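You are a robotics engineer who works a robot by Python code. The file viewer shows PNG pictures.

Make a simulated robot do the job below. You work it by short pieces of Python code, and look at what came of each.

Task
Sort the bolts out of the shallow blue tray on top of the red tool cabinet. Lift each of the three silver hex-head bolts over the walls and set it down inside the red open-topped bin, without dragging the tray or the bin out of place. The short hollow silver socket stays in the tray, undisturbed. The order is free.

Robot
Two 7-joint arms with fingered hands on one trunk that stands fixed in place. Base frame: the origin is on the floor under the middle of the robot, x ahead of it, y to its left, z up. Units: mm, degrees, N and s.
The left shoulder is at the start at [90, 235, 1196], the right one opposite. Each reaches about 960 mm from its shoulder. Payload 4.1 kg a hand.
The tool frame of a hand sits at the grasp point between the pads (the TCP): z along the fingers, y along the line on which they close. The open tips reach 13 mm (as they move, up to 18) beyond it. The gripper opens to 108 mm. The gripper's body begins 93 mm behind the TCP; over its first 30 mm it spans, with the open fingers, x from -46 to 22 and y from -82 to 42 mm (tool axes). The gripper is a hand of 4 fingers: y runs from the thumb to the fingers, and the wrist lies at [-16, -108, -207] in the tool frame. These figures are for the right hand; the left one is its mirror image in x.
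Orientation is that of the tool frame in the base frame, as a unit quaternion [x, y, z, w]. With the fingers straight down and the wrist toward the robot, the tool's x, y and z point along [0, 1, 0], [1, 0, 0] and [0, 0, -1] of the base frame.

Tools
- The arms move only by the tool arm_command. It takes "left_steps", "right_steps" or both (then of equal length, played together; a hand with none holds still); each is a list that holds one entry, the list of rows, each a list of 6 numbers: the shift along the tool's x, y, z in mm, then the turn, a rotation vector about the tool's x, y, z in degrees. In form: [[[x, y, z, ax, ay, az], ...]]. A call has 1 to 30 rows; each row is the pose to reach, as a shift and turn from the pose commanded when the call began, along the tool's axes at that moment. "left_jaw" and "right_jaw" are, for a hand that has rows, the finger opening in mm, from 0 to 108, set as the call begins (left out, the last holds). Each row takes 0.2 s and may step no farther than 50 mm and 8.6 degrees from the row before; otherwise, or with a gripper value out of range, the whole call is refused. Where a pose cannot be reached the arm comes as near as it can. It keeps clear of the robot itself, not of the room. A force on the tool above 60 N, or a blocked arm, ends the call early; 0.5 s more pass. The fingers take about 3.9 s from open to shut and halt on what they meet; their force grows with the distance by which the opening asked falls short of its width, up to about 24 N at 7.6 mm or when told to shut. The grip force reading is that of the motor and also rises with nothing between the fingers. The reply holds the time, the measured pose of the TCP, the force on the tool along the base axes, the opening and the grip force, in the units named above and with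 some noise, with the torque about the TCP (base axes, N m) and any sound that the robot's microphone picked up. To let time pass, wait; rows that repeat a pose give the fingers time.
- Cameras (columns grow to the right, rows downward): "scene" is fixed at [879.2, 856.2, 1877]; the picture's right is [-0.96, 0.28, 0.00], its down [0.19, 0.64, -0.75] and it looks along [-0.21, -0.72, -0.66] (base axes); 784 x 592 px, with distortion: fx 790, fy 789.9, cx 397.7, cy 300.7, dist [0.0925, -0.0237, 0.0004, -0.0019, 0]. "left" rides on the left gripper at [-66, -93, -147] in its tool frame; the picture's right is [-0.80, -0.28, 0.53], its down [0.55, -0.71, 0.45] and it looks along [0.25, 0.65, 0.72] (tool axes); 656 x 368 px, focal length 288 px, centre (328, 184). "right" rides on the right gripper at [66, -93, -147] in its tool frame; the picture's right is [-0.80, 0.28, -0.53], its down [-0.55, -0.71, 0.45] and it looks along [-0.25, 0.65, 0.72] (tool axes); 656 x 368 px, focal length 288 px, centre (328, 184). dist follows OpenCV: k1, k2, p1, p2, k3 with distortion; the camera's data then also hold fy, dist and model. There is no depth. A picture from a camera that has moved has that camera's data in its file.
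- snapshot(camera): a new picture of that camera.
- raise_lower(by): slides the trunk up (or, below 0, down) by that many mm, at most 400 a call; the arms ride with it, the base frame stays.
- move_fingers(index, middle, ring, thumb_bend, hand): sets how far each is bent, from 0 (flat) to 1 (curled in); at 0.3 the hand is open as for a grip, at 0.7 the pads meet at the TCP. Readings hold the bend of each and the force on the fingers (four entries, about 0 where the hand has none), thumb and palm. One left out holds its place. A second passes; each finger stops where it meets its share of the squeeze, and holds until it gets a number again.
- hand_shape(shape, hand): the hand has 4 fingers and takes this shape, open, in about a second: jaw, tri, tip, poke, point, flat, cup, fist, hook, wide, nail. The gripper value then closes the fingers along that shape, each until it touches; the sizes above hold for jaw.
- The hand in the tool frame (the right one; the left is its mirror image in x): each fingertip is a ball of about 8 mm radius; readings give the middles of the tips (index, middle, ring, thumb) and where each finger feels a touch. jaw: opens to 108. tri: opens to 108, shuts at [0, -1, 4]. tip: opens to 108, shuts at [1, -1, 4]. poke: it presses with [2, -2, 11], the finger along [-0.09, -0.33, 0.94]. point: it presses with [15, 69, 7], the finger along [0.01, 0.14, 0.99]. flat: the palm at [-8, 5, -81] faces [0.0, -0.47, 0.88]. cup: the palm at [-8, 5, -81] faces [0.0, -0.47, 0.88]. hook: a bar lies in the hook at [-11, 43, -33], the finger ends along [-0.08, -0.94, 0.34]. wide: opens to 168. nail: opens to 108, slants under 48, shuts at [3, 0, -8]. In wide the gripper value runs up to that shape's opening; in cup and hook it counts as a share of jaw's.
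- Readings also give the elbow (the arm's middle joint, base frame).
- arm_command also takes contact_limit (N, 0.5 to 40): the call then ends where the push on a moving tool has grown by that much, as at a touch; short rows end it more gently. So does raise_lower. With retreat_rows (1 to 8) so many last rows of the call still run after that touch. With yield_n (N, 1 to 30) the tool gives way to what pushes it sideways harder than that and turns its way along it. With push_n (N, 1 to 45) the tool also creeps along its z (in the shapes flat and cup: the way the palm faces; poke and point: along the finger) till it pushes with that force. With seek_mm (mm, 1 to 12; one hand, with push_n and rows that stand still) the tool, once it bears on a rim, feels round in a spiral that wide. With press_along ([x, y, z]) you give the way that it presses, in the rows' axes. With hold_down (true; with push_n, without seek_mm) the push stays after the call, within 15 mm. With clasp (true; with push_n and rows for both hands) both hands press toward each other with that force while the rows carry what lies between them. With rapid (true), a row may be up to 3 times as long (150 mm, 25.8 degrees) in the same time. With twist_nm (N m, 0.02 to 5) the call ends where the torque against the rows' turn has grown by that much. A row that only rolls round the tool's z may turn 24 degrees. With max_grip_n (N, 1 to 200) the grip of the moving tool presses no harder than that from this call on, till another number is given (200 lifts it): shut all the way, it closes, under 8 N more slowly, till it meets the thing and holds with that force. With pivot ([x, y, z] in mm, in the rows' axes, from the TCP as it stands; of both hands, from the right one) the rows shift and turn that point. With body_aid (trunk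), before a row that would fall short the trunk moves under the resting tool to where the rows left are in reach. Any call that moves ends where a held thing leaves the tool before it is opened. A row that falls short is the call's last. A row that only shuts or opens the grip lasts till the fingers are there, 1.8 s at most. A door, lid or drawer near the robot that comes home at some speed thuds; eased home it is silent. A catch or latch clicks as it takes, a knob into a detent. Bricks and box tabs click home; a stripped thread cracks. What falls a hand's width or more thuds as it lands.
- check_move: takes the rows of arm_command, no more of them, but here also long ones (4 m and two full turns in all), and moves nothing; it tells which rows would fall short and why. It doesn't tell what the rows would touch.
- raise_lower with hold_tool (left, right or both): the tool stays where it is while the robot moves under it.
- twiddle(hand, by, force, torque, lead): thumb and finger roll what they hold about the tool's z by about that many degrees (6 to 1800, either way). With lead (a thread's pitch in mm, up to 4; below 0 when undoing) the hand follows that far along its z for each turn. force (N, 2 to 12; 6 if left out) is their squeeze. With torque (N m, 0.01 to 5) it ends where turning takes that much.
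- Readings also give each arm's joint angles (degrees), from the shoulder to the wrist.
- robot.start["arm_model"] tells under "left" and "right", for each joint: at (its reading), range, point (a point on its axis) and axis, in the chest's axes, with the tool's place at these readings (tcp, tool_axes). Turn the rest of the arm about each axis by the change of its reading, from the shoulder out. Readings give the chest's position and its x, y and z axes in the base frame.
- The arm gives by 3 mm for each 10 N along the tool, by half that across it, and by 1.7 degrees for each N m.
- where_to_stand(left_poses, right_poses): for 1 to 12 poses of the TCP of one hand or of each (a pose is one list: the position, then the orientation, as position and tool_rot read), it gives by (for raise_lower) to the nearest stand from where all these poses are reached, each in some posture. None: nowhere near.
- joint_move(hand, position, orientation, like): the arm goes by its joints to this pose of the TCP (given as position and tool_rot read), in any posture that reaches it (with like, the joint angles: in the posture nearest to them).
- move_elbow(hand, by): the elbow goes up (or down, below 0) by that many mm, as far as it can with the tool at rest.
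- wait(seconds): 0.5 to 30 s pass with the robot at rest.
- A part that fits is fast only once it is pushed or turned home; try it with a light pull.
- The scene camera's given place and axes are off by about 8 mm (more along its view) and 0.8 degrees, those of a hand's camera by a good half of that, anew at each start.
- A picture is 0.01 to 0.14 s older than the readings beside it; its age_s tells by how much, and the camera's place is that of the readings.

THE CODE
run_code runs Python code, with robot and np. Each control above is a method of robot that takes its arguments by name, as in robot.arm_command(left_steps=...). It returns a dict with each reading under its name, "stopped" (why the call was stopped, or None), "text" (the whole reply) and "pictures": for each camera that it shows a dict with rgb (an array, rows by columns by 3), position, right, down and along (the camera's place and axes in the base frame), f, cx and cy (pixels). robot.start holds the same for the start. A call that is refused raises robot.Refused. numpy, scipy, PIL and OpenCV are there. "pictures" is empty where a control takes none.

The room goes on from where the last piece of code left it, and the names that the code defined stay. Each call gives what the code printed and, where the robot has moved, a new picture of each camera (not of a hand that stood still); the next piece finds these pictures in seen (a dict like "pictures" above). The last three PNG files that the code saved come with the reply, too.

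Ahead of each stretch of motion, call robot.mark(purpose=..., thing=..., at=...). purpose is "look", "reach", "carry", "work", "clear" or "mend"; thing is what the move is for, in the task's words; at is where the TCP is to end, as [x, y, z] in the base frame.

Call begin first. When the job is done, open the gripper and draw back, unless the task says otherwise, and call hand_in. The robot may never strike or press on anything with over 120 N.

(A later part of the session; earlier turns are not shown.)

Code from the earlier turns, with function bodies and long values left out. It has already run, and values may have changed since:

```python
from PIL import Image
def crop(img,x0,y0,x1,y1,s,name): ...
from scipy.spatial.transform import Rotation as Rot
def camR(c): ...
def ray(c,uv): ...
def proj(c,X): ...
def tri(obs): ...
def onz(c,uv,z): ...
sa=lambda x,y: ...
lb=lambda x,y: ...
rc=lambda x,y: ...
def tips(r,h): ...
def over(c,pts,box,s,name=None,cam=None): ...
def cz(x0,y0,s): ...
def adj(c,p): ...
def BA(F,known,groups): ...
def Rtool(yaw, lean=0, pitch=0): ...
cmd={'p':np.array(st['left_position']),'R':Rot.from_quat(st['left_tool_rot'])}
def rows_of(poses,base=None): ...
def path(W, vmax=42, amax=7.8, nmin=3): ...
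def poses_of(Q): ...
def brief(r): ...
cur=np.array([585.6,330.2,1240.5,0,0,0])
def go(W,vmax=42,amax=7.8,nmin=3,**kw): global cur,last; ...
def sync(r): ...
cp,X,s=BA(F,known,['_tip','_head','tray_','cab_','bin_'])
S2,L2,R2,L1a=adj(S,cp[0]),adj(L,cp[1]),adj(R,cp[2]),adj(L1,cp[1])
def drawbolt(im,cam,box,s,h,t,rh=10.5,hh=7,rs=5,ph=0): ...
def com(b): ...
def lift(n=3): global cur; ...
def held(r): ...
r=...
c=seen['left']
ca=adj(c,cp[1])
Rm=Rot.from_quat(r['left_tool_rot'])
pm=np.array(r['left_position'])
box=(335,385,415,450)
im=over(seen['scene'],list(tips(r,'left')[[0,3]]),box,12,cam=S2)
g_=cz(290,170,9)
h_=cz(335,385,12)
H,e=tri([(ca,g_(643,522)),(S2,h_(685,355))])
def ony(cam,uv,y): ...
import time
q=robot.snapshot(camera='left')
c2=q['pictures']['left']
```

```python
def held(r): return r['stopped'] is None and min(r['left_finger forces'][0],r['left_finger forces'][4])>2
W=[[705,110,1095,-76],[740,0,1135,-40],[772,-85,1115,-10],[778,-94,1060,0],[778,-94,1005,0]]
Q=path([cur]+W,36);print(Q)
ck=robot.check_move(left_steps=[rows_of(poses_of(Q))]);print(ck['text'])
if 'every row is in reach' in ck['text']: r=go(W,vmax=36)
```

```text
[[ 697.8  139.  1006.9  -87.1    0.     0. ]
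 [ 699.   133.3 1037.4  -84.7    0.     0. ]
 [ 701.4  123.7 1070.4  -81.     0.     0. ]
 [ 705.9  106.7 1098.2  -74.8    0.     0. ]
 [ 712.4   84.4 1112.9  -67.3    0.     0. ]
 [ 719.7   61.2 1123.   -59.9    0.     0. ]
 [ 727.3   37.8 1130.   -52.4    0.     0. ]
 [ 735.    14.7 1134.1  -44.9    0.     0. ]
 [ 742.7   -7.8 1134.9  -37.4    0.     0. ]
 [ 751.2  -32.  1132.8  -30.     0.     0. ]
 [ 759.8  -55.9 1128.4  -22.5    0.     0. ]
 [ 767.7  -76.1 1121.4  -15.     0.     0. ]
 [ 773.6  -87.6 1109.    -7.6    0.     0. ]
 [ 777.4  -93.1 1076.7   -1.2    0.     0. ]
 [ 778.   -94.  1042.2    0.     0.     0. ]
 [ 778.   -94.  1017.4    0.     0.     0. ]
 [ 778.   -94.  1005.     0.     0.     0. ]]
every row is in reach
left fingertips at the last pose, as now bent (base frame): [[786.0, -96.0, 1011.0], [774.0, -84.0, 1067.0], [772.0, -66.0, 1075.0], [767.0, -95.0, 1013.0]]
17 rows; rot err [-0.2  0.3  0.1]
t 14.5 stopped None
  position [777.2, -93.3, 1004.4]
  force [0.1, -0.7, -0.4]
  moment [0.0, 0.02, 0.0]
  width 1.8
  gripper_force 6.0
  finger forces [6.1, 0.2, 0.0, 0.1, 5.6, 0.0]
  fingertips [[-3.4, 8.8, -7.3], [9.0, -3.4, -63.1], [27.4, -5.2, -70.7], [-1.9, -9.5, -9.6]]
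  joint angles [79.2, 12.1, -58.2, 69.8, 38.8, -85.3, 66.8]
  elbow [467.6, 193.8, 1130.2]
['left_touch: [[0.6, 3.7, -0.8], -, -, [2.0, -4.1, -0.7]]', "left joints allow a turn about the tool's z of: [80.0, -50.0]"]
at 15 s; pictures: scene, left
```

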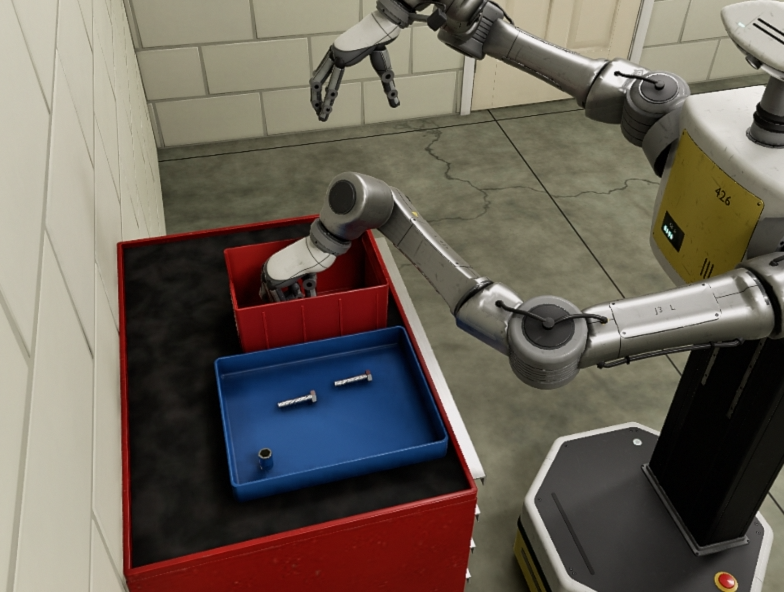

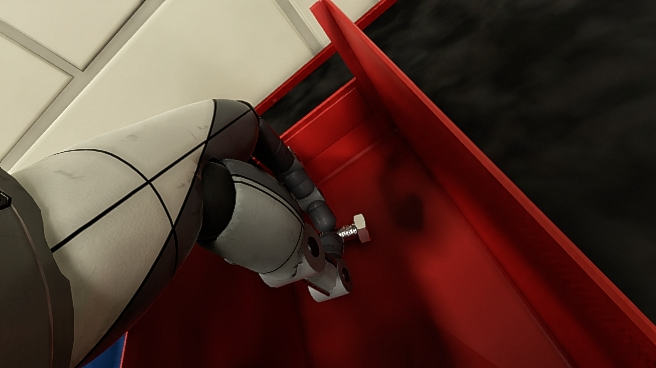

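```python
r=go([[778,-94,966,0]],vmax=5,contact_limit=2)
```

```text
10 rows; rot err [-0.2  0.3  0.1]
t 17.0 stopped stopped in row 10 (left hand): the force on the tool changed by as much as was asked; the commanded pose now lies on the row's line, as far along as the tool got
  position [777.6, -93.3, 970.1]
  force [0.3, -0.1, 0.5]
  moment [-0.04, 0.01, 0.04]
  width 1.9
  gripper_force 6.4
  finger forces [8.0, 0.0, 0.1, 0.0, 5.7, 0.0]
  fingertips [[-3.4, 8.8, -7.3], [9.0, -3.4, -63.1], [27.4, -5.2, -70.7], [-1.9, -9.5, -9.6]]
  joint angles [77.0, 11.6, -60.5, 69.1, 37.3, -82.5, 68.0]
  elbow [465.2, 195.8, 1112.0]
['left_touch: [[-1.5, 5.1, -2.2], -, -, [1.2, -3.8, -2.0]]', "left joints allow a turn about the tool's z of: [80.0, -50.0]", "stopped in row 10 (left hand): the force on the tool changed by as much as was asked; the commanded pose now lies on the row's line, as far along as the tool got"]
at 17 s; pictures: scene, left
```

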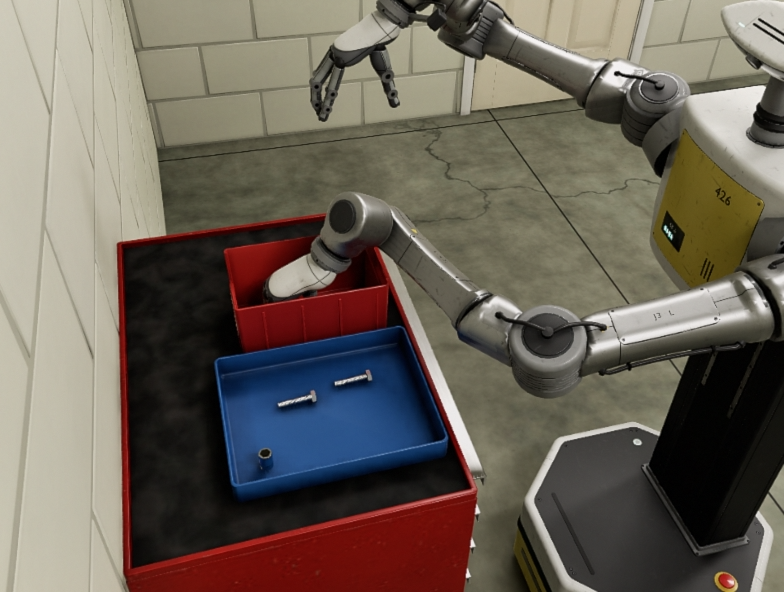

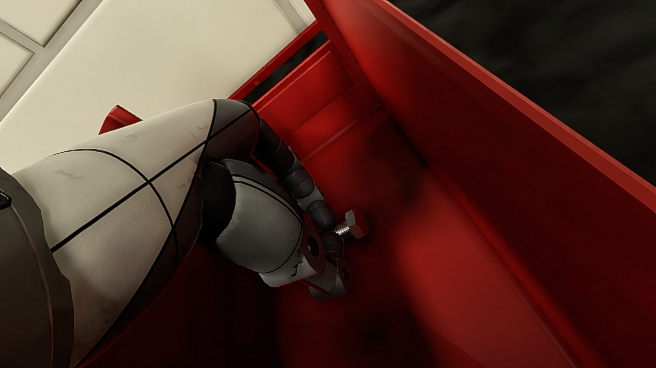

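```python
robot.mark(purpose='clear',thing='first silver hex-head bolt',at=[778,-94,970])
r=robot.arm_command(left_steps=[[[0]*6]],left_jaw=22);brief(r)
if max(r['left_finger forces'])<1:
    robot.mark(purpose='reach',thing='second silver hex-head bolt',at=[705,52,968])
    r=go([[778,-94,1050,0],[772,-85,1105,-10],[740,-15,1125,-42],[712,55,1095,-76],[705.5,53,1040,-88.5],[705.5,51.5,1000,-88.5]])
```

```text
t 18.7 stopped None
  position [777.7, -93.4, 969.9]
  force [0.0, 0.4, 0.3]
  moment [0.01, -0.01, -0.01]
  width 22.0
  gripper_force 0.0
  finger forces [0.0, 0.0, 0.0, 0.1, 0.1, 0.1]
  fingertips [[-2.4, 18.9, -7.9], [9.2, -3.8, -52.6], [27.3, -8.6, -60.4], [-0.4, -18.4, -8.8]]
  joint angles [77.0, 11.6, -60.5, 69.1, 37.3, -82.5, 68.0]
  elbow [465.2, 195.8, 1112.0]
["left joints allow a turn about the tool's z of: [80.0, -50.0]"]
17 rows; rot err [ 0.3 -0.2  0. ]
t 22.5 stopped None
  position [704.6, 50.7, 1000.1]
  force [-0.1, 0.5, -0.1]
  moment [0.02, -0.01, 0.0]
  width 21.7
  gripper_force 0.0
  finger forces [0.0, 0.0, 0.0, 0.1, 0.1, 0.0]
  fingertips [[-2.4, 18.9, -7.9], [9.2, -3.6, -51.3], [27.3, -8.6, -60.4], [-0.4, -18.4, -8.8]]
  joint angles [67.8, 33.0, -39.1, 82.3, 90.3, -83.4, -33.6]
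  elbow [447.6, 351.1, 1108.0]
["left joints allow a turn about the tool's z of: [60.0, -220.0]"]
at 22 s; pictures: scene, left
```

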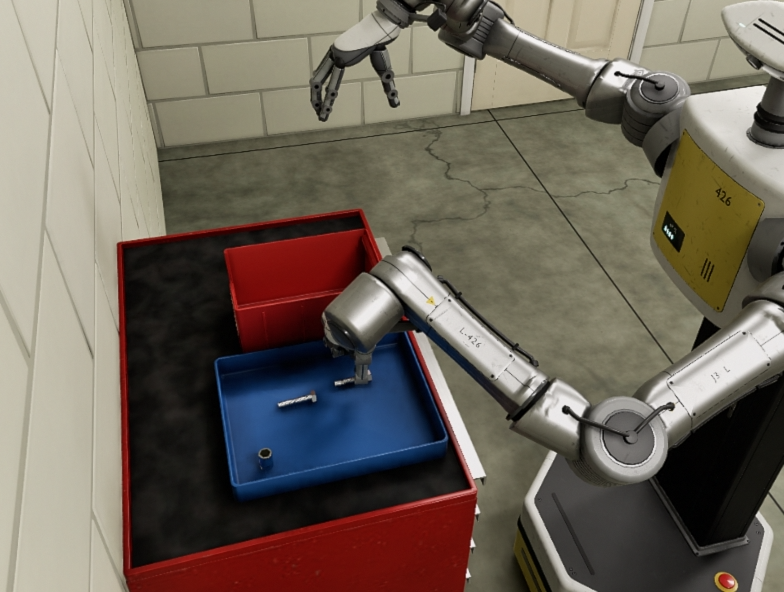

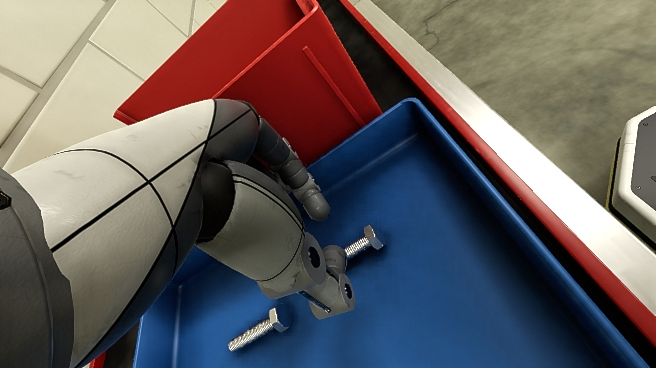

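```python
c=seen['left'];ca=adj(c,cp[1]);box=(215,200,405,365)
im=over(c,[],box,6)
for b in 'AB':drawbolt(im,ca,np.array(box),6,X[b+'_head'],X[b+'_tip'],rh=9.2,hh=6.4)
Image.fromarray(im).save('a.png')
q=robot.snapshot(camera='right')['pictures']['right'];qa=adj(q,cp[2])
over(q,[[778,-115,975],[778,-61,971],X['bin_far_right'],X['bin_near_right'],X['bin_far_left']],(0,0,280,260),4,'b.png',cam=qa);
```

```text
at 22 s; pictures: a.png, b.png
```

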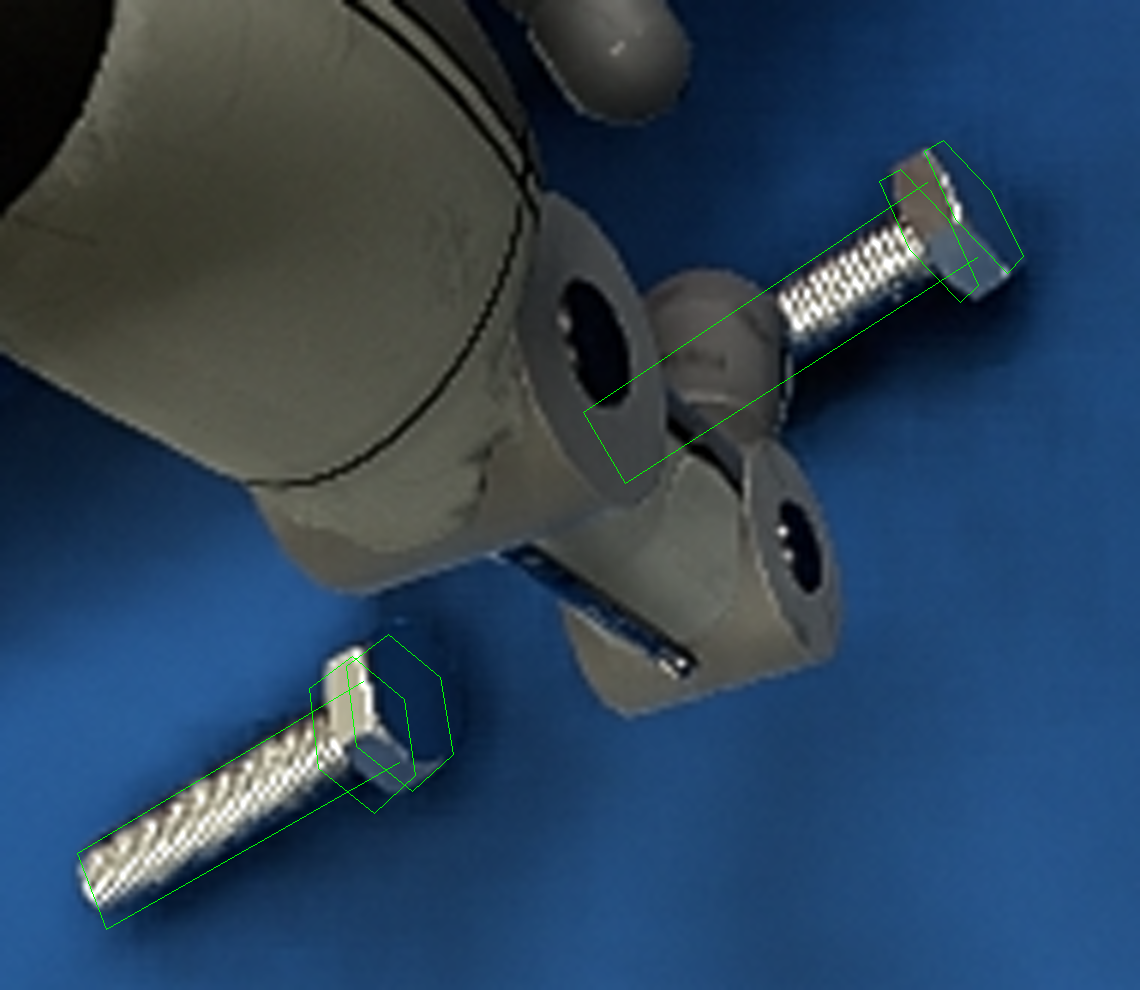

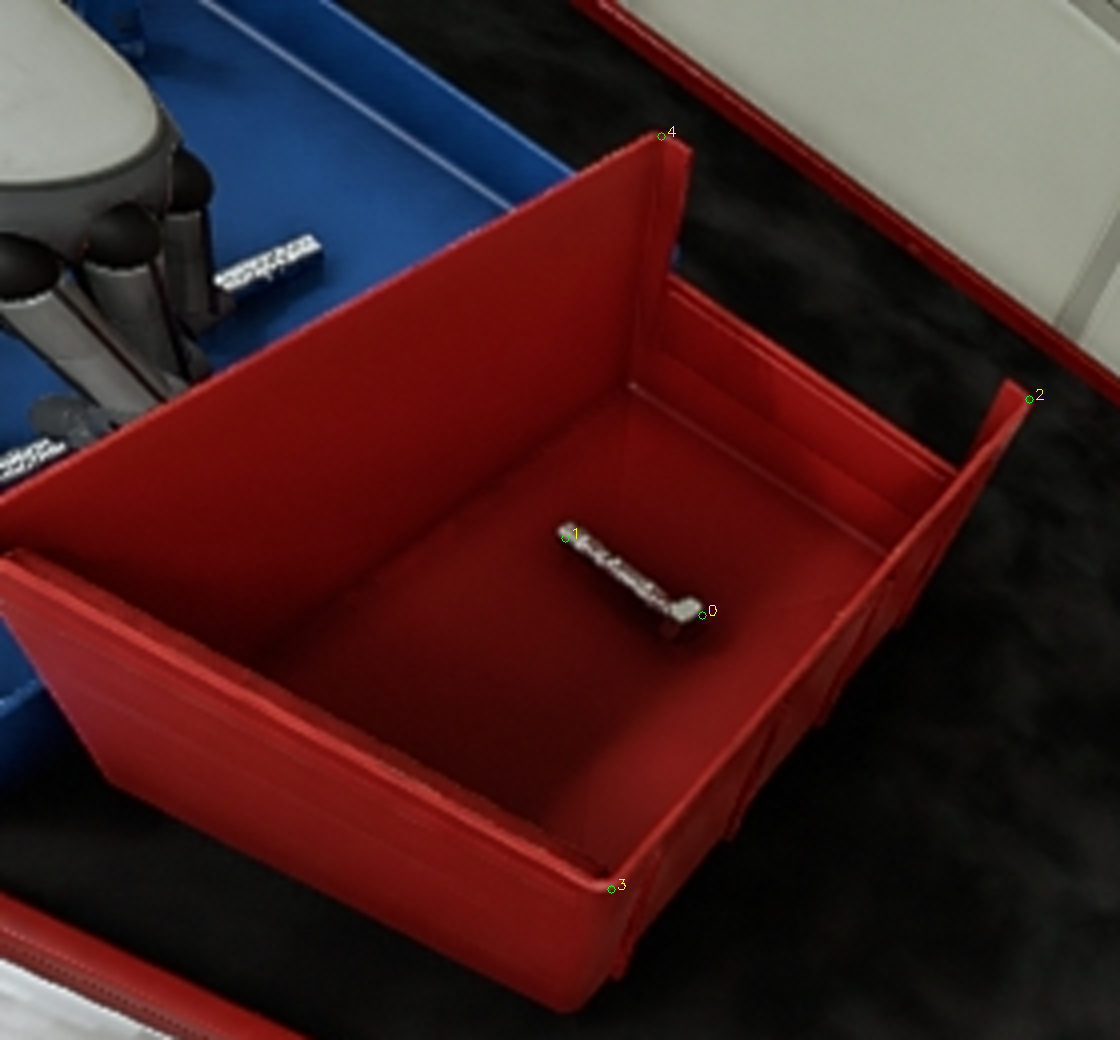

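```python
def pinch():
    r=robot.arm_command(left_steps=[[[0]*6]*3],push_n=3); brief(r)
    r=robot.arm_command(left_steps=[[[0]*6]*4],push_n=3,left_jaw=0,max_grip_n=6); brief(r)
    z=cmd['R'].apply([0,0,1]);d=(np.array(r['left_position'])-cmd['p'])@z+0.6
    cmd['p']=cmd['p']+d*z;cur[:3]=cmd['p'];return r
r=go([[705.5,51.5,970,-88.5]],vmax=16)
r=pinch()
if held(r):
    robot.mark(purpose='carry',thing='second silver hex-head bolt',at=[804,-128,970])
    r=lift()
```

```text
4 rows; rot err [ 0.3 -0.1  0. ]
t 23.7 stopped None
  position [704.0, 51.1, 971.1]
  force [-0.3, 0.4, 0.7]
  moment [0.03, -0.01, 0.0]
  width 21.7
  gripper_force 0.1
  finger forces [0.1, 0.0, 0.1, 0.0, 0.1, 0.0]
  fingertips [[-2.4, 18.9, -7.9], [9.2, -3.6, -51.3], [27.3, -8.6, -60.4], [-0.4, -18.4, -8.8]]
  joint angles [65.4, 32.4, -39.9, 82.4, 88.7, -81.7, -34.9]
  elbow [437.4, 353.4, 1093.1]
["left joints allow a turn about the tool's z of: [60.0, -220.0]"]
t 24.6 stopped None
  position [704.2, 52.2, 967.5]
  force [0.5, -0.1, 1.0]
  moment [-0.01, -0.01, 0.0]
  width 21.7
  gripper_force 0.0
  finger forces [0.1, 0.0, 0.1, 0.1, 0.1, 0.0]
  fingertips [[-2.4, 18.9, -7.9], [9.2, -3.6, -51.3], [27.3, -8.6, -60.4], [-0.4, -18.4, -8.8]]
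  joint angles [65.1, 32.3, -40.0, 82.3, 88.5, -81.5, -35.1]
  elbow [437.9, 349.3, 1088.4]
["left joints allow a turn about the tool's z of: [60.0, -220.0]"]
t 27.0 stopped None
  position [704.3, 52.2, 967.1]
  force [0.8, -0.4, 2.4]
  moment [-0.02, -0.05, 0.01]
  width 5.8
  gripper_force 6.0
  finger forces [5.1, 0.1, 0.0, 0.0, 5.5, 0.1]
  fingertips [[-3.1, 9.9, -9.1], [9.3, -2.7, -63.2], [27.3, -5.4, -70.3], [-2.4, -9.5, -9.1]]
  joint angles [65.1, 32.3, -40.0, 82.3, 88.5, -81.4, -35.2]
  elbow [437.9, 349.3, 1088.4]
['left_touch: [[-2.9, 5.6, -6.9], -, -, [-1.3, -3.8, -5.6]]', "left joints allow a turn about the tool's z of: [60.0, -220.0]"]
t 28.1 stopped None
  position [703.5, 52.6, 989.0]
  force [0.1, 0.4, -0.9]
  moment [0.02, -0.02, 0.0]
  width 5.9
  gripper_force 6.1
  finger forces [4.0, 0.1, 0.1, 0.1, 4.0, 0.1]
  fingertips [[-3.1, 9.9, -9.1], [9.3, -2.7, -63.2], [27.7, -3.2, -71.1], [-2.4, -9.5, -9.1]]
  joint angles [66.6, 32.8, -39.2, 82.7, 89.5, -82.9, -34.0]
  elbow [441.2, 352.0, 1099.3]
['left_touch: [[0.1, 4.3, -3.2], -, -, [1.2, -3.9, -2.3]]', "left joints allow a turn about the tool's z of: [60.0, -220.0]"]
at 28 s; pictures: scene, left
```

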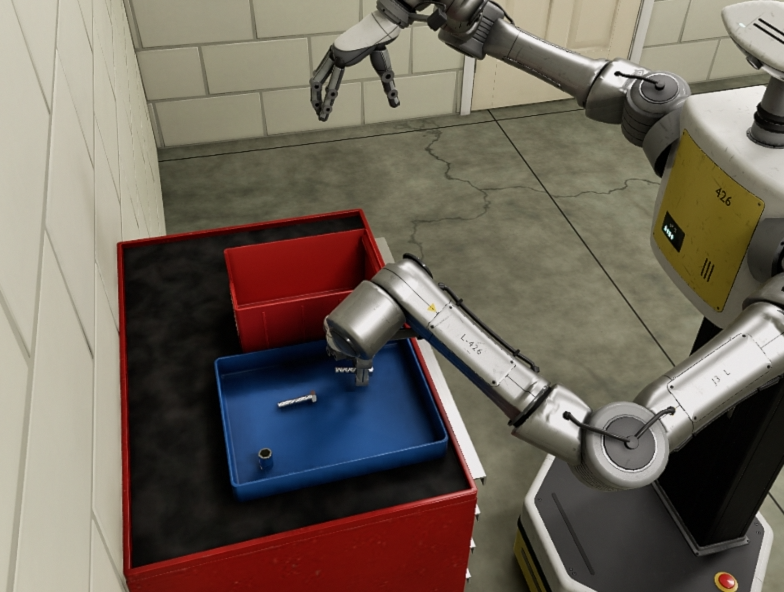

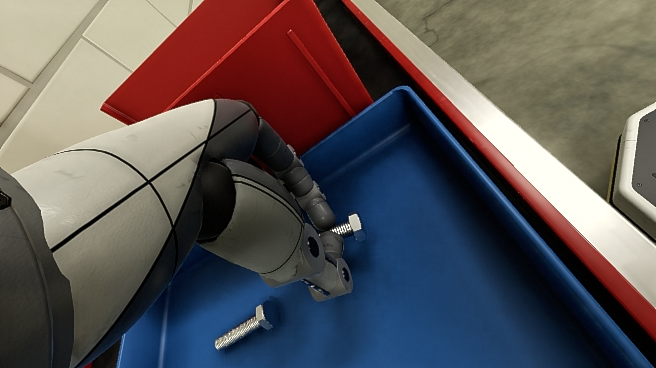

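```python
W=[[706,55,1050,-86],[714,52,1112,-74],[752,-25,1135,-42],[795,-115,1115,-10],[803,-128,1065,0],[803,-128,992,0]]
Q=path([cur]+W,36)
ck=robot.check_move(left_steps=[rows_of(poses_of(Q))]);print(ck['text'])
if 'every row is in reach' in ck['text']:
    r=go(W,vmax=36)
    if held(r) and np.linalg.norm(r['left_force'])<2: r=go([[803,-128,966,0]],vmax=5,contact_limit=2)
```

```text
every row is in reach
left fingertips at the last pose, as now bent (base frame): [[812.0, -130.0, 998.0], [799.0, -119.0, 1053.0], [798.0, -101.0, 1061.0], [792.0, -129.0, 999.0]]
18 rows; rot err [0.  0.  0.2]
t 32.7 stopped None
  position [803.7, -128.9, 989.9]
  force [-0.3, -0.2, -0.4]
  moment [0.0, 0.01, 0.0]
  width 2.5
  gripper_force 6.0
  finger forces [5.2, 0.0, 0.1, 0.1, 5.1, 0.0]
  fingertips [[-3.5, 10.3, -7.3], [9.3, -2.7, -63.2], [27.7, -3.2, -71.1], [-1.2, -9.0, -8.5]]
  joint angles [83.6, 5.2, -61.1, 54.1, 41.4, -77.4, 64.2]
  elbow [460.7, 139.4, 1147.2]
['left_touch: [[0.1, 4.8, -2.5], -, -, [2.4, -3.9, -0.8]]', "left joints allow a turn about the tool's z of: [60.0, -20.0]"]
7 rows; rot err [-0.1  0.1  0.3]
t 34.6 stopped stopped in row 7 (left hand): the force on the tool changed by as much as was asked; the commanded pose now lies on the row's line, as far along as the tool got
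  position [801.1, -127.7, 969.4]
  force [0.4, 1.1, 0.2]
  moment [-0.01, 0.01, 0.01]
  width 2.8
  gripper_force 6.1
  finger forces [7.3, 0.0, 0.0, 0.0, 5.9, 0.0]
  fingertips [[-3.5, 10.3, -7.3], [9.3, -2.7, -63.2], [27.7, -3.2, -71.1], [-1.9, -10.3, -8.9]]
  joint angles [81.9, 4.7, -61.7, 53.6, 40.0, -75.9, 64.6]
  elbow [460.0, 144.2, 1132.1]
['left_touch: [[0.2, 4.8, -1.8], -, -, [1.7, -4.7, -2.3]]', "left joints allow a turn about the tool's z of: [60.0, -20.0]", "stopped in row 7 (left hand): the force on the tool changed by as much as was asked; the commanded pose now lies on the row's line, as far along as the tool got"]
at 35 s; pictures: scene, left
```

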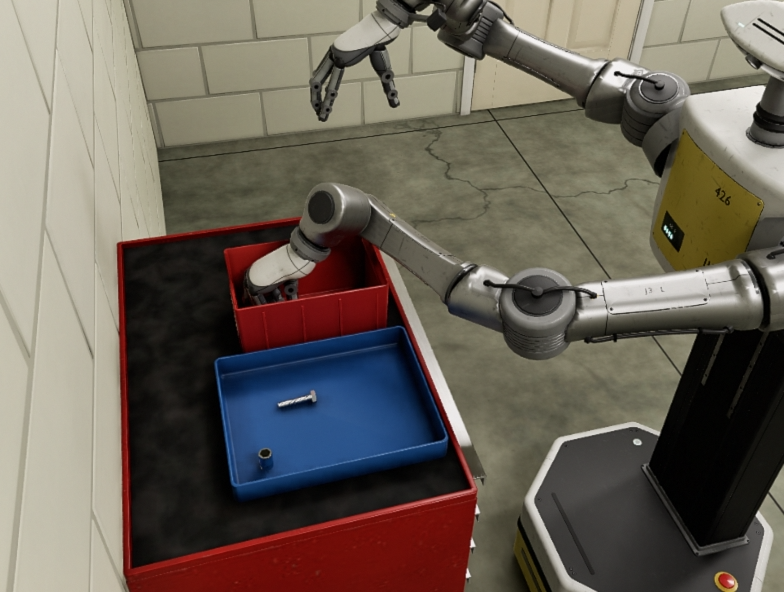

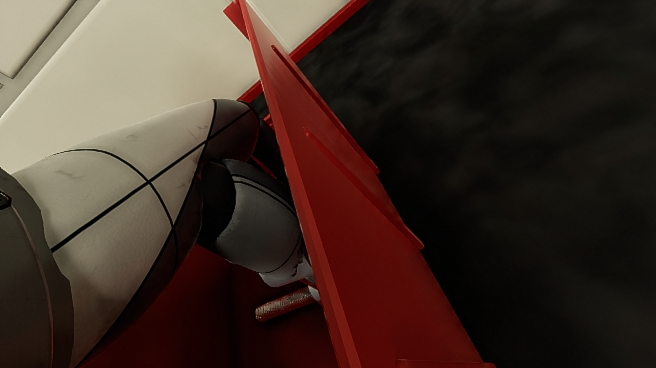

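```python
for yaw,lean in[(-88,8),(-86,8),(-86,10),(-86,12),(-84,10)]:
    print(yaw,lean,[(dx,robot.where_to_stand(left_poses=[[796+dx,71.5,z]+Rtool(yaw,lean).as_quat().tolist() for z in(967,1000)])['text']) for dx in(0,5,10,15,20)])
W=[[802,-127,1050,0],[797,-115,1105,-8,1],[778,-30,1125,-42,6],[780,62,1090,-75,10],[793,71,1035,-86,10],[796,71.5,1000,-86,10]]
Q=path([cur]+W);print(Q)
print(robot.check_move(left_steps=[rows_of(poses_of(np.vstack([Q,[796,71.5,967,-86,10,0]])))])['text'])
q=robot.snapshot(camera='right')['pictures']['right'];qa=adj(q,cp[2])
over(q,[X['bin_far_right'],X['bin_near_right'],X['bin_far_left']],(0,0,280,260),4,'b.png',cam=qa);
```

```text
-88 8 [(0, 'by: 0.0'), (5, 'by: None'), (10, 'by: None'), (15, 'by: None'), (20, 'by: None')]
-86 8 [(0, 'by: 0.0'), (5, 'by: None'), (10, 'by: None'), (15, 'by: None'), (20, 'by: None')]
-86 10 [(0, 'by: 0.0'), (5, 'by: 0.0'), (10, 'by: 0.0'), (15, 'by: None'), (20, 'by: None')]
-86 12 [(0, 'by: 0.0'), (5, 'by: 0.0'), (10, 'by: 0.0'), (15, 'by: 0.0'), (20, 'by: None')]
-84 10 [(0, 'by: 0.0'), (5, 'by: 0.0'), (10, 'by: 0.0'), (15, 'by: 0.0'), (20, 'by: None')]
[[ 801.6 -127.7  987.3    0.     0.     0. ]
 [ 802.  -127.4 1023.     0.     0.     0. ]
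 [ 801.6 -126.1 1062.6   -0.6    0.1    0. ]
 [ 798.1 -117.9 1100.1   -6.2    0.8    0. ]
 [ 793.3 -104.  1111.8  -13.5    1.8    0. ]
 [ 787.9  -86.6 1118.   -20.8    2.9    0. ]
 [ 782.9  -67.5 1122.1  -28.1    4.     0. ]
 [ 779.3  -47.8 1124.3  -35.4    5.1    0. ]
 [ 778.   -28.2 1125.   -42.7    6.1    0. ]
 [ 778.1   -6.1 1122.7  -50.     7.2    0. ]
 [ 778.4   18.  1116.9  -57.2    8.4    0. ]
 [ 778.9   40.5 1107.9  -64.5    9.4    0. ]
 [ 779.6   57.4 1095.9  -71.9    9.9    0. ]
 [ 782.8   65.9 1077.6  -79.2   10.     0. ]
 [ 791.8   70.6 1042.6  -85.7   10.     0. ]
 [ 795.2   71.4 1014.3  -86.    10.     0. ]
 [ 796.    71.5 1000.   -86.    10.     0. ]]
every row is in reach
left fingertips at the last pose, as now bent (base frame): [[793.0, 61.0, 975.0], [794.0, 74.0, 1032.0], [810.0, 77.0, 1043.0], [792.0, 81.0, 977.0]]
at 35 s; pictures: scene, b.png
```

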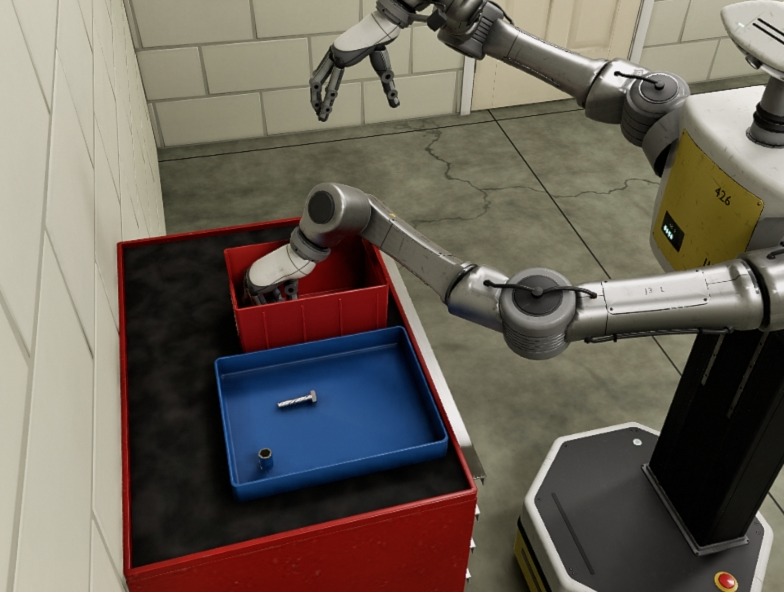

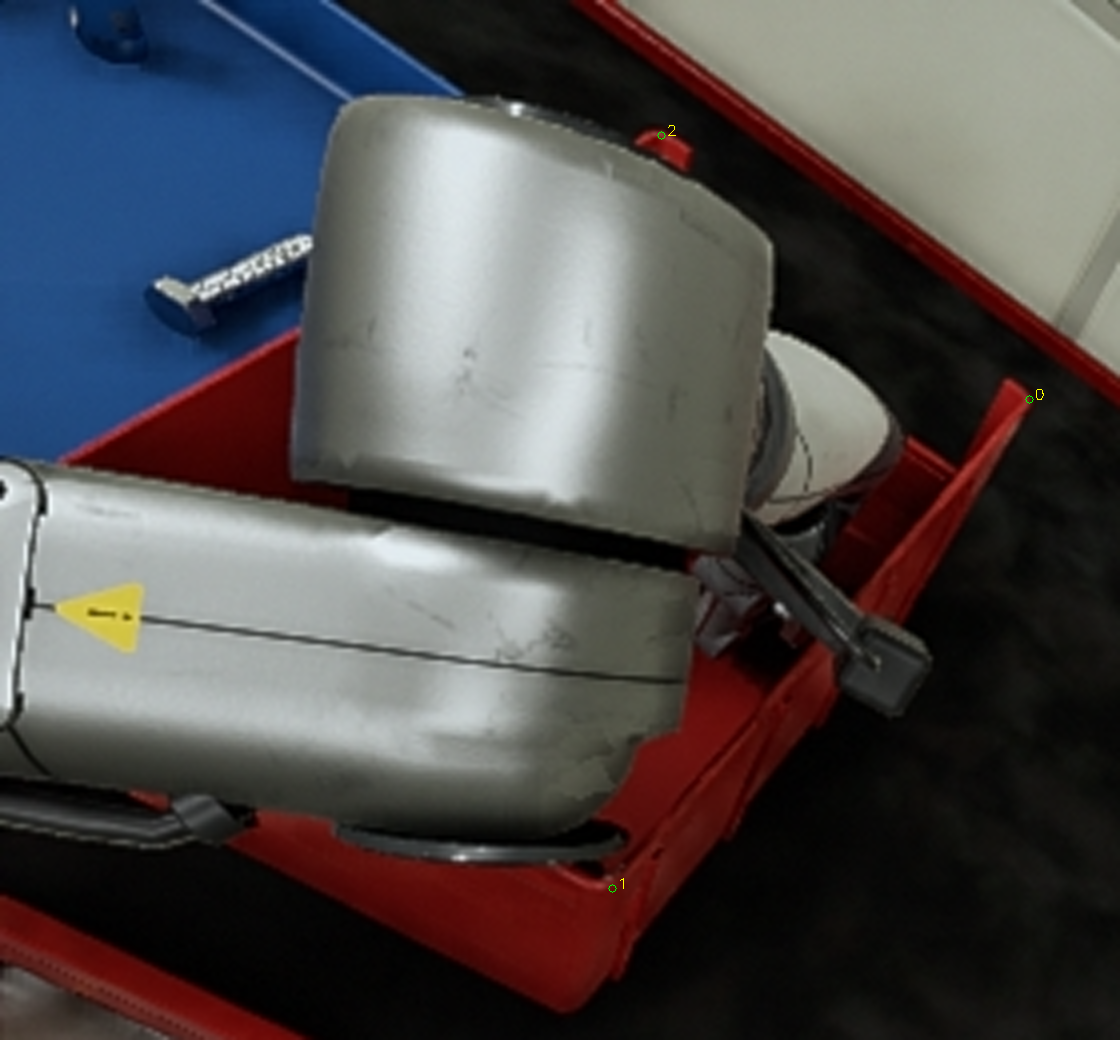

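```python
robot.mark(purpose='clear',thing='second silver hex-head bolt',at=[803,-128,969])
cur[:2]=[803,-128];cmd['p'][:2]=[803,-128]
r=robot.arm_command(left_steps=[[[0]*6]],left_jaw=21);brief(r)
if max(r['left_finger forces'])<1:
    robot.mark(purpose='reach',thing='third silver hex-head bolt',at=[796,71.5,968])
    r=go([[803,-127,1050,0],[797,-115,1105,-8,1],[778,-30,1125,-42,6],[780,62,1090,-75,10],[793,71,1035,-86,10],[796,71.5,1000,-86,10]])
```

```text
t 36.2 stopped None
  position [801.1, -128.0, 969.3]
  force [-0.7, 0.0, 0.2]
  moment [0.02, 0.01, 0.03]
  width 20.2
  gripper_force 0.1
  finger forces [0.0, 0.0, 0.0, 0.0, 0.0, 0.0]
  fingertips [[-1.3, 18.0, -7.1], [8.5, -4.4, -52.2], [26.9, -7.6, -59.6], [-0.9, -18.9, -8.9]]
  joint angles [81.9, 4.6, -61.7, 53.6, 40.0, -75.9, 64.6]
  elbow [456.8, 140.7, 1133.6]
["left joints allow a turn about the tool's z of: [60.0, -20.0]"]
17 rows; rot err [ 0.1  0.1 -0.2]
t 40.1 stopped None
  position [795.0, 71.7, 1001.6]
  force [-0.4, 1.4, 0.4]
  moment [0.01, 0.01, -0.02]
  width 20.2
  gripper_force 0.1
  finger forces [0.0, 0.0, 0.0, 0.0, 0.0, 0.1]
  fingertips [[-1.3, 18.0, -7.1], [8.8, -3.7, -50.9], [26.9, -7.6, -59.6], [-0.9, -18.9, -8.9]]
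  joint angles [73.2, 30.7, -42.2, 66.4, 86.7, -75.6, -46.7]
  elbow [457.8, 325.5, 1135.1]
["left joints allow a turn about the tool's z of: [20.0, -180.0]"]
at 40 s; pictures: scene, left
```

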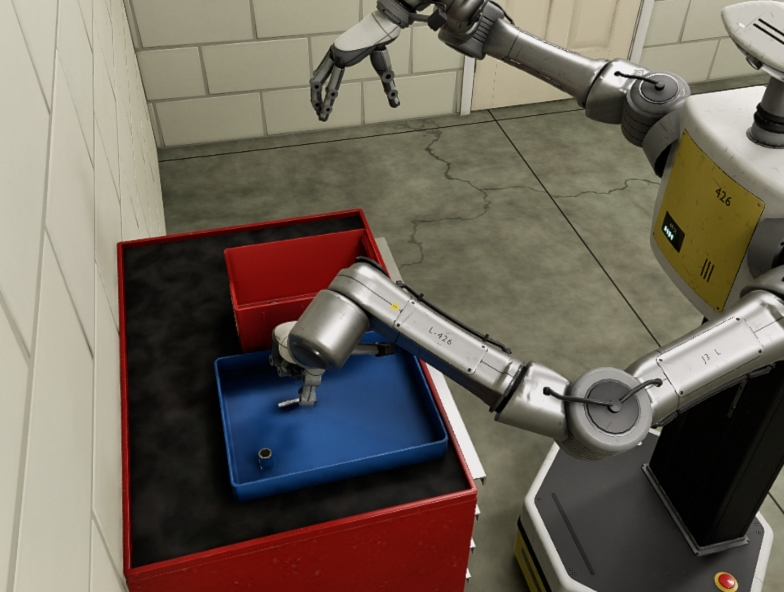

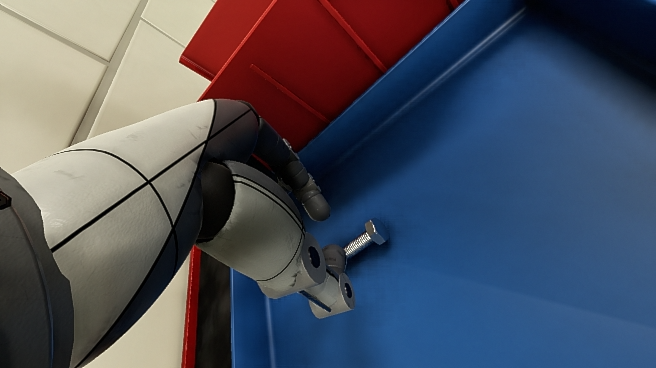

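```python
c=seen['left'];ca=adj(c,cp[1]);box=(280,180,420,330)
im=over(c,[],box,6)
drawbolt(im,ca,np.array(box),6,X['A_head'],X['A_tip'],rh=9.2,hh=6.4)
Image.fromarray(im).save('a.png')
q=robot.snapshot(camera='right')['pictures']['right'];qa=adj(q,cp[2])
over(q,[[778,-115,975],[778,-61,971],[801,-147,975],[801,-94,971],X['bin_far_right'],X['bin_near_right'],X['bin_far_left']],(0,0,280,260),4,'b.png',cam=qa);
```

```text
at 40 s; pictures: a.png, b.png
```

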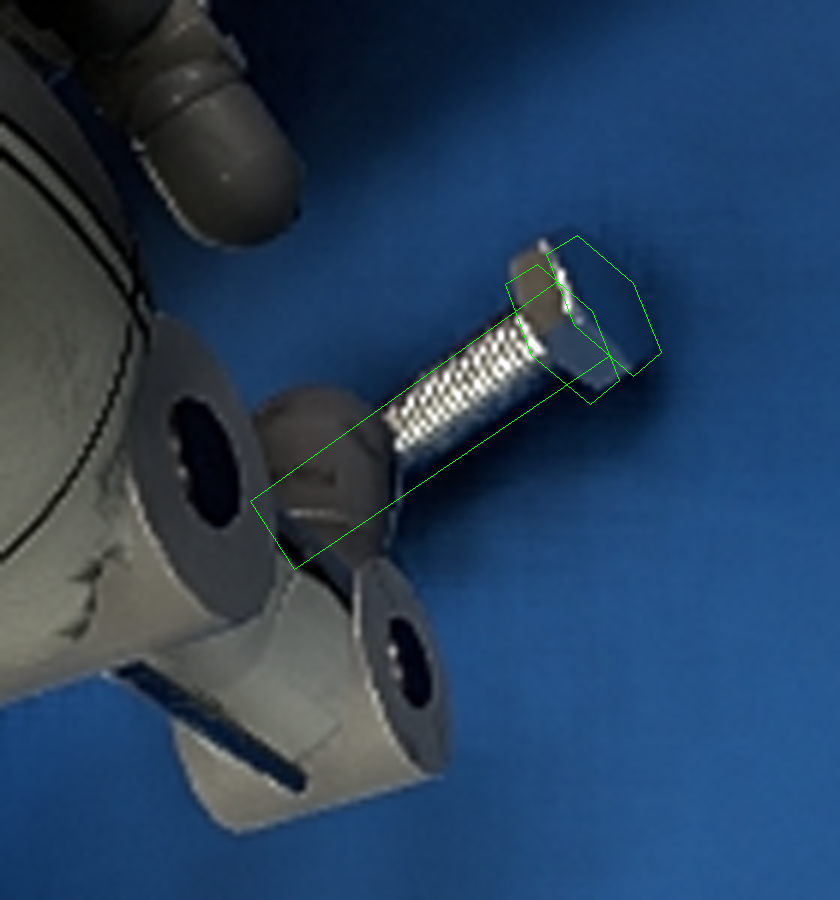

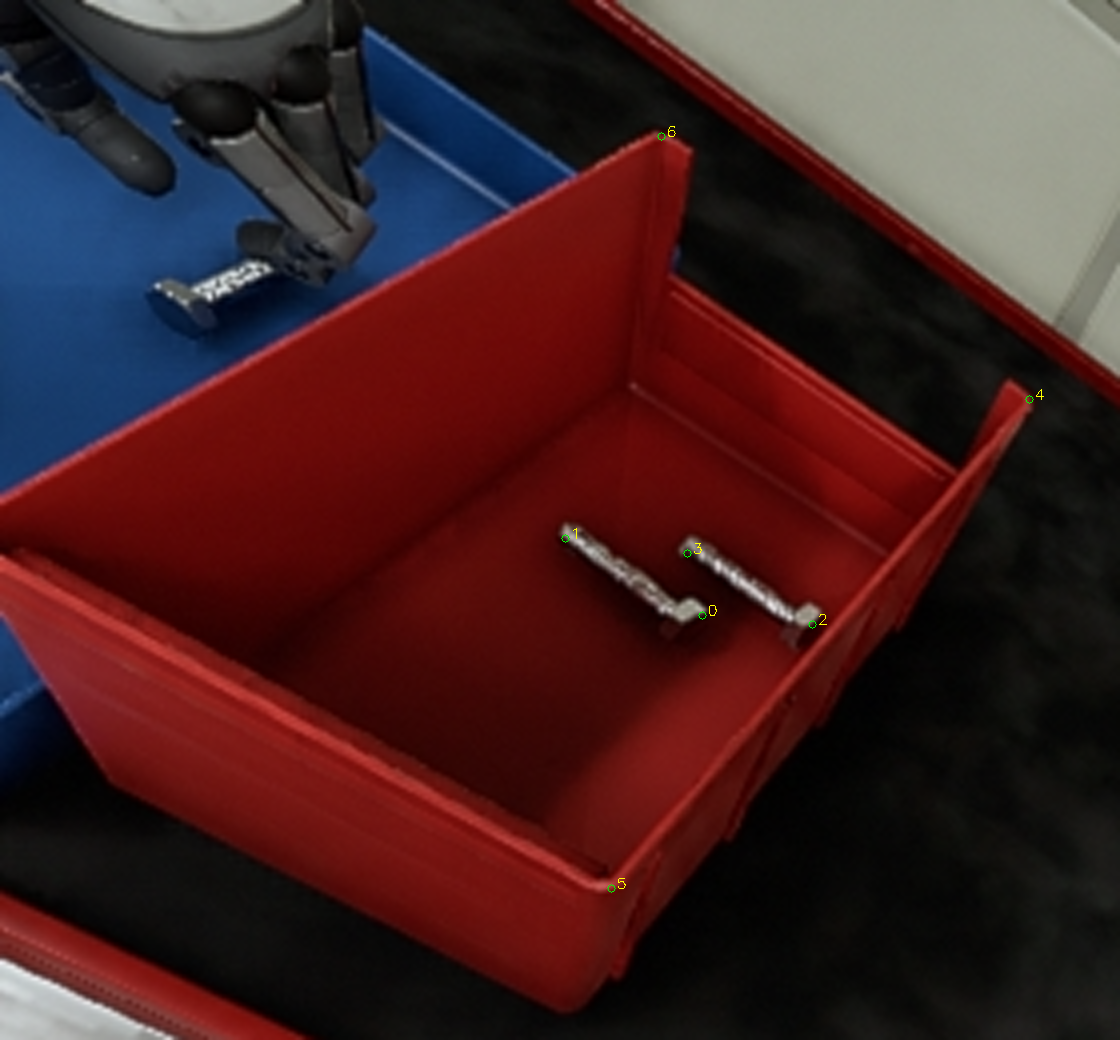

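```python
r=go([[796.5,70.5,970,-86,10]],vmax=16)
r=pinch()
if held(r):
    robot.mark(purpose='carry',thing='third silver hex-head bolt',at=[750,-128,970])
    r=lift()
```

```text
4 rows; rot err [ 0.1 -0.   0.2]
t 41.4 stopped None
  position [796.2, 72.1, 971.2]
  force [0.8, -0.7, -0.2]
  moment [0.01, -0.02, -0.02]
  width 20.2
  gripper_force 0.1
  finger forces [0.1, 0.1, 0.0, 0.0, 0.0, 0.0]
  fingertips [[-1.3, 18.0, -7.1], [8.8, -3.7, -50.9], [26.9, -7.6, -59.6], [-0.9, -18.9, -8.9]]
  joint angles [71.4, 29.5, -42.7, 65.0, 85.9, -74.1, -48.9]
  elbow [455.0, 320.7, 1122.7]
["left joints allow a turn about the tool's z of: [20.0, -180.0]"]
t 42.2 stopped None
  position [795.5, 71.0, 968.4]
  force [-0.7, 0.0, -0.5]
  moment [-0.02, -0.01, 0.04]
  width 20.2
  gripper_force 0.1
  finger forces [0.0, 0.0, 0.1, 0.0, 0.0, 0.0]
  fingertips [[-1.3, 18.0, -7.1], [8.8, -3.7, -50.9], [26.9, -7.6, -59.6], [-0.9, -18.9, -8.9]]
  joint angles [71.1, 29.4, -42.7, 64.9, 85.7, -73.9, -49.1]
  elbow [454.7, 323.4, 1117.9]
["left joints allow a turn about the tool's z of: [20.0, -180.0]"]
t 44.4 stopped None
  position [797.3, 71.5, 967.4]
  force [0.9, 0.7, 3.2]
  moment [0.04, 0.0, 0.0]
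  width 6.3
  gripper_force 6.7
  finger forces [5.1, 0.0, 0.1, 0.0, 5.7, 0.1]
  fingertips [[-4.0, 10.3, -8.1], [9.3, -4.5, -62.1], [27.3, -6.3, -70.5], [-2.8, -10.8, -8.5]]
  joint angles [71.1, 29.2, -42.7, 64.6, 85.7, -73.8, -49.3]
  elbow [459.5, 320.8, 1119.1]
['left_touch: [[-3.0, 5.3, -7.7], -, -, [-2.1, -4.7, -6.1]]', "left joints allow a turn about the tool's z of: [20.0, -180.0]"]
t 45.4 stopped None
  position [796.1, 71.4, 990.5]
  force [0.2, 0.2, -0.7]
  moment [0.0, -0.05, 0.01]
  width 5.4
  gripper_force 6.3
  finger forces [4.0, 0.0, 0.0, 0.0, 4.0, 0.0]
  fingertips [[-4.0, 10.3, -8.1], [8.2, -1.2, -63.6], [27.5, -4.4, -71.1], [-2.8, -10.8, -8.5]]
  joint angles [72.6, 29.9, -42.0, 65.3, 86.2, -75.4, -48.1]
  elbow [454.8, 325.2, 1130.0]
['left_touch: [[-3.3, 3.8, -5.8], -, -, [-0.7, -3.6, -5.2]]', "left joints allow a turn about the tool's z of: [20.0, -180.0]"]
at 45 s; pictures: scene, left
```

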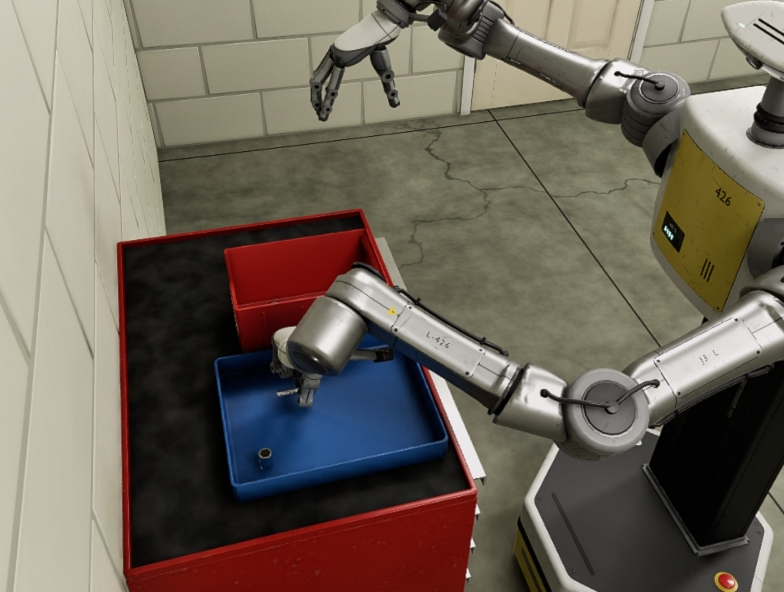

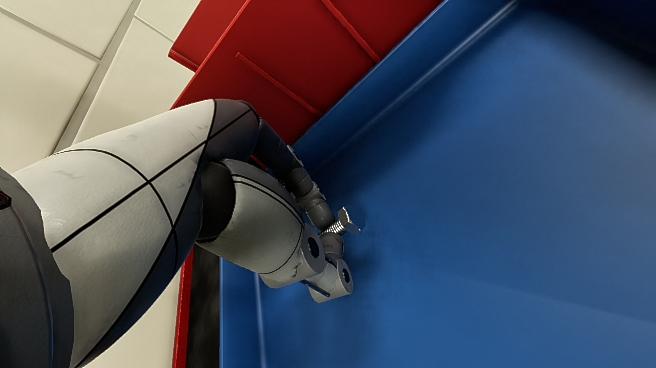

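```python
W=[[790,70,1050,-84,10],[778,58,1110,-72,10],[762,-25,1135,-42,6],[753,-115,1115,-10,1],[752,-128,1065,0],[752,-128,992,0]]
Q=path([cur]+W,36)
ck=robot.check_move(left_steps=[rows_of(poses_of(Q))]);print(ck['text'])
if 'every row is in reach' in ck['text']:
    r=go(W,vmax=36)
    if held(r) and np.linalg.norm(r['left_force'])<2: r=go([[752,-128,966,0]],vmax=5,contact_limit=2)
```

```text
every row is in reach
left fingertips at the last pose, as now bent (base frame): [[762.0, -131.0, 998.0], [750.0, -119.0, 1054.0], [748.0, -101.0, 1061.0], [741.0, -130.0, 999.0]]
17 rows; rot err [-0.1  0.1  0.2]
t 49.3 stopped None
  position [751.3, -127.6, 990.1]
  force [0.6, -0.4, -0.6]
  moment [0.06, 0.0, -0.02]
  width 5.3
  gripper_force 6.1
  finger forces [4.0, 0.1, 0.1, 0.0, 4.0, 0.0]
  fingertips [[-4.0, 10.3, -8.1], [8.2, -1.2, -63.6], [27.5, -4.4, -71.1], [-2.8, -10.8, -8.5]]
  joint angles [79.4, 9.7, -61.2, 71.5, 38.6, -86.3, 71.7]
  elbow [464.9, 173.3, 1128.8]
['left_touch: [[-2.9, 4.4, -5.4], -, -, [-0.9, -4.4, -6.5]]', "left joints allow a turn about the tool's z of: [90.0, -50.0]"]
7 rows; rot err [-0.1  0.1  0.2]
t 51.3 stopped stopped in row 7 (left hand): the force on the tool changed by as much as was asked; the commanded pose now lies on the row's line, as far along as the tool got
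  position [750.5, -126.1, 966.9]
  force [0.7, -0.2, 2.0]
  moment [-0.04, -0.01, 0.0]
  width 5.5
  gripper_force 6.5
  finger forces [4.4, 0.0, 0.0, 0.1, 4.5, 0.1]
  fingertips [[-2.9, 8.8, -7.8], [8.2, -1.2, -63.6], [27.5, -4.4, -71.1], [-2.3, -10.3, -8.8]]
  joint angles [77.5, 9.2, -62.1, 70.9, 37.0, -84.7, 72.1]
  elbow [461.6, 179.1, 1115.1]
['left_touch: [[-1.3, 4.2, -5.9], -, -, [-0.2, -3.5, -5.3]]', "left joints allow a turn about the tool's z of: [90.0, -40.0]", "stopped in row 7 (left hand): the force on the tool changed by as much as was asked; the commanded pose now lies on the row's line, as far along as the tool got"]
at 51 s; pictures: scene, left
```

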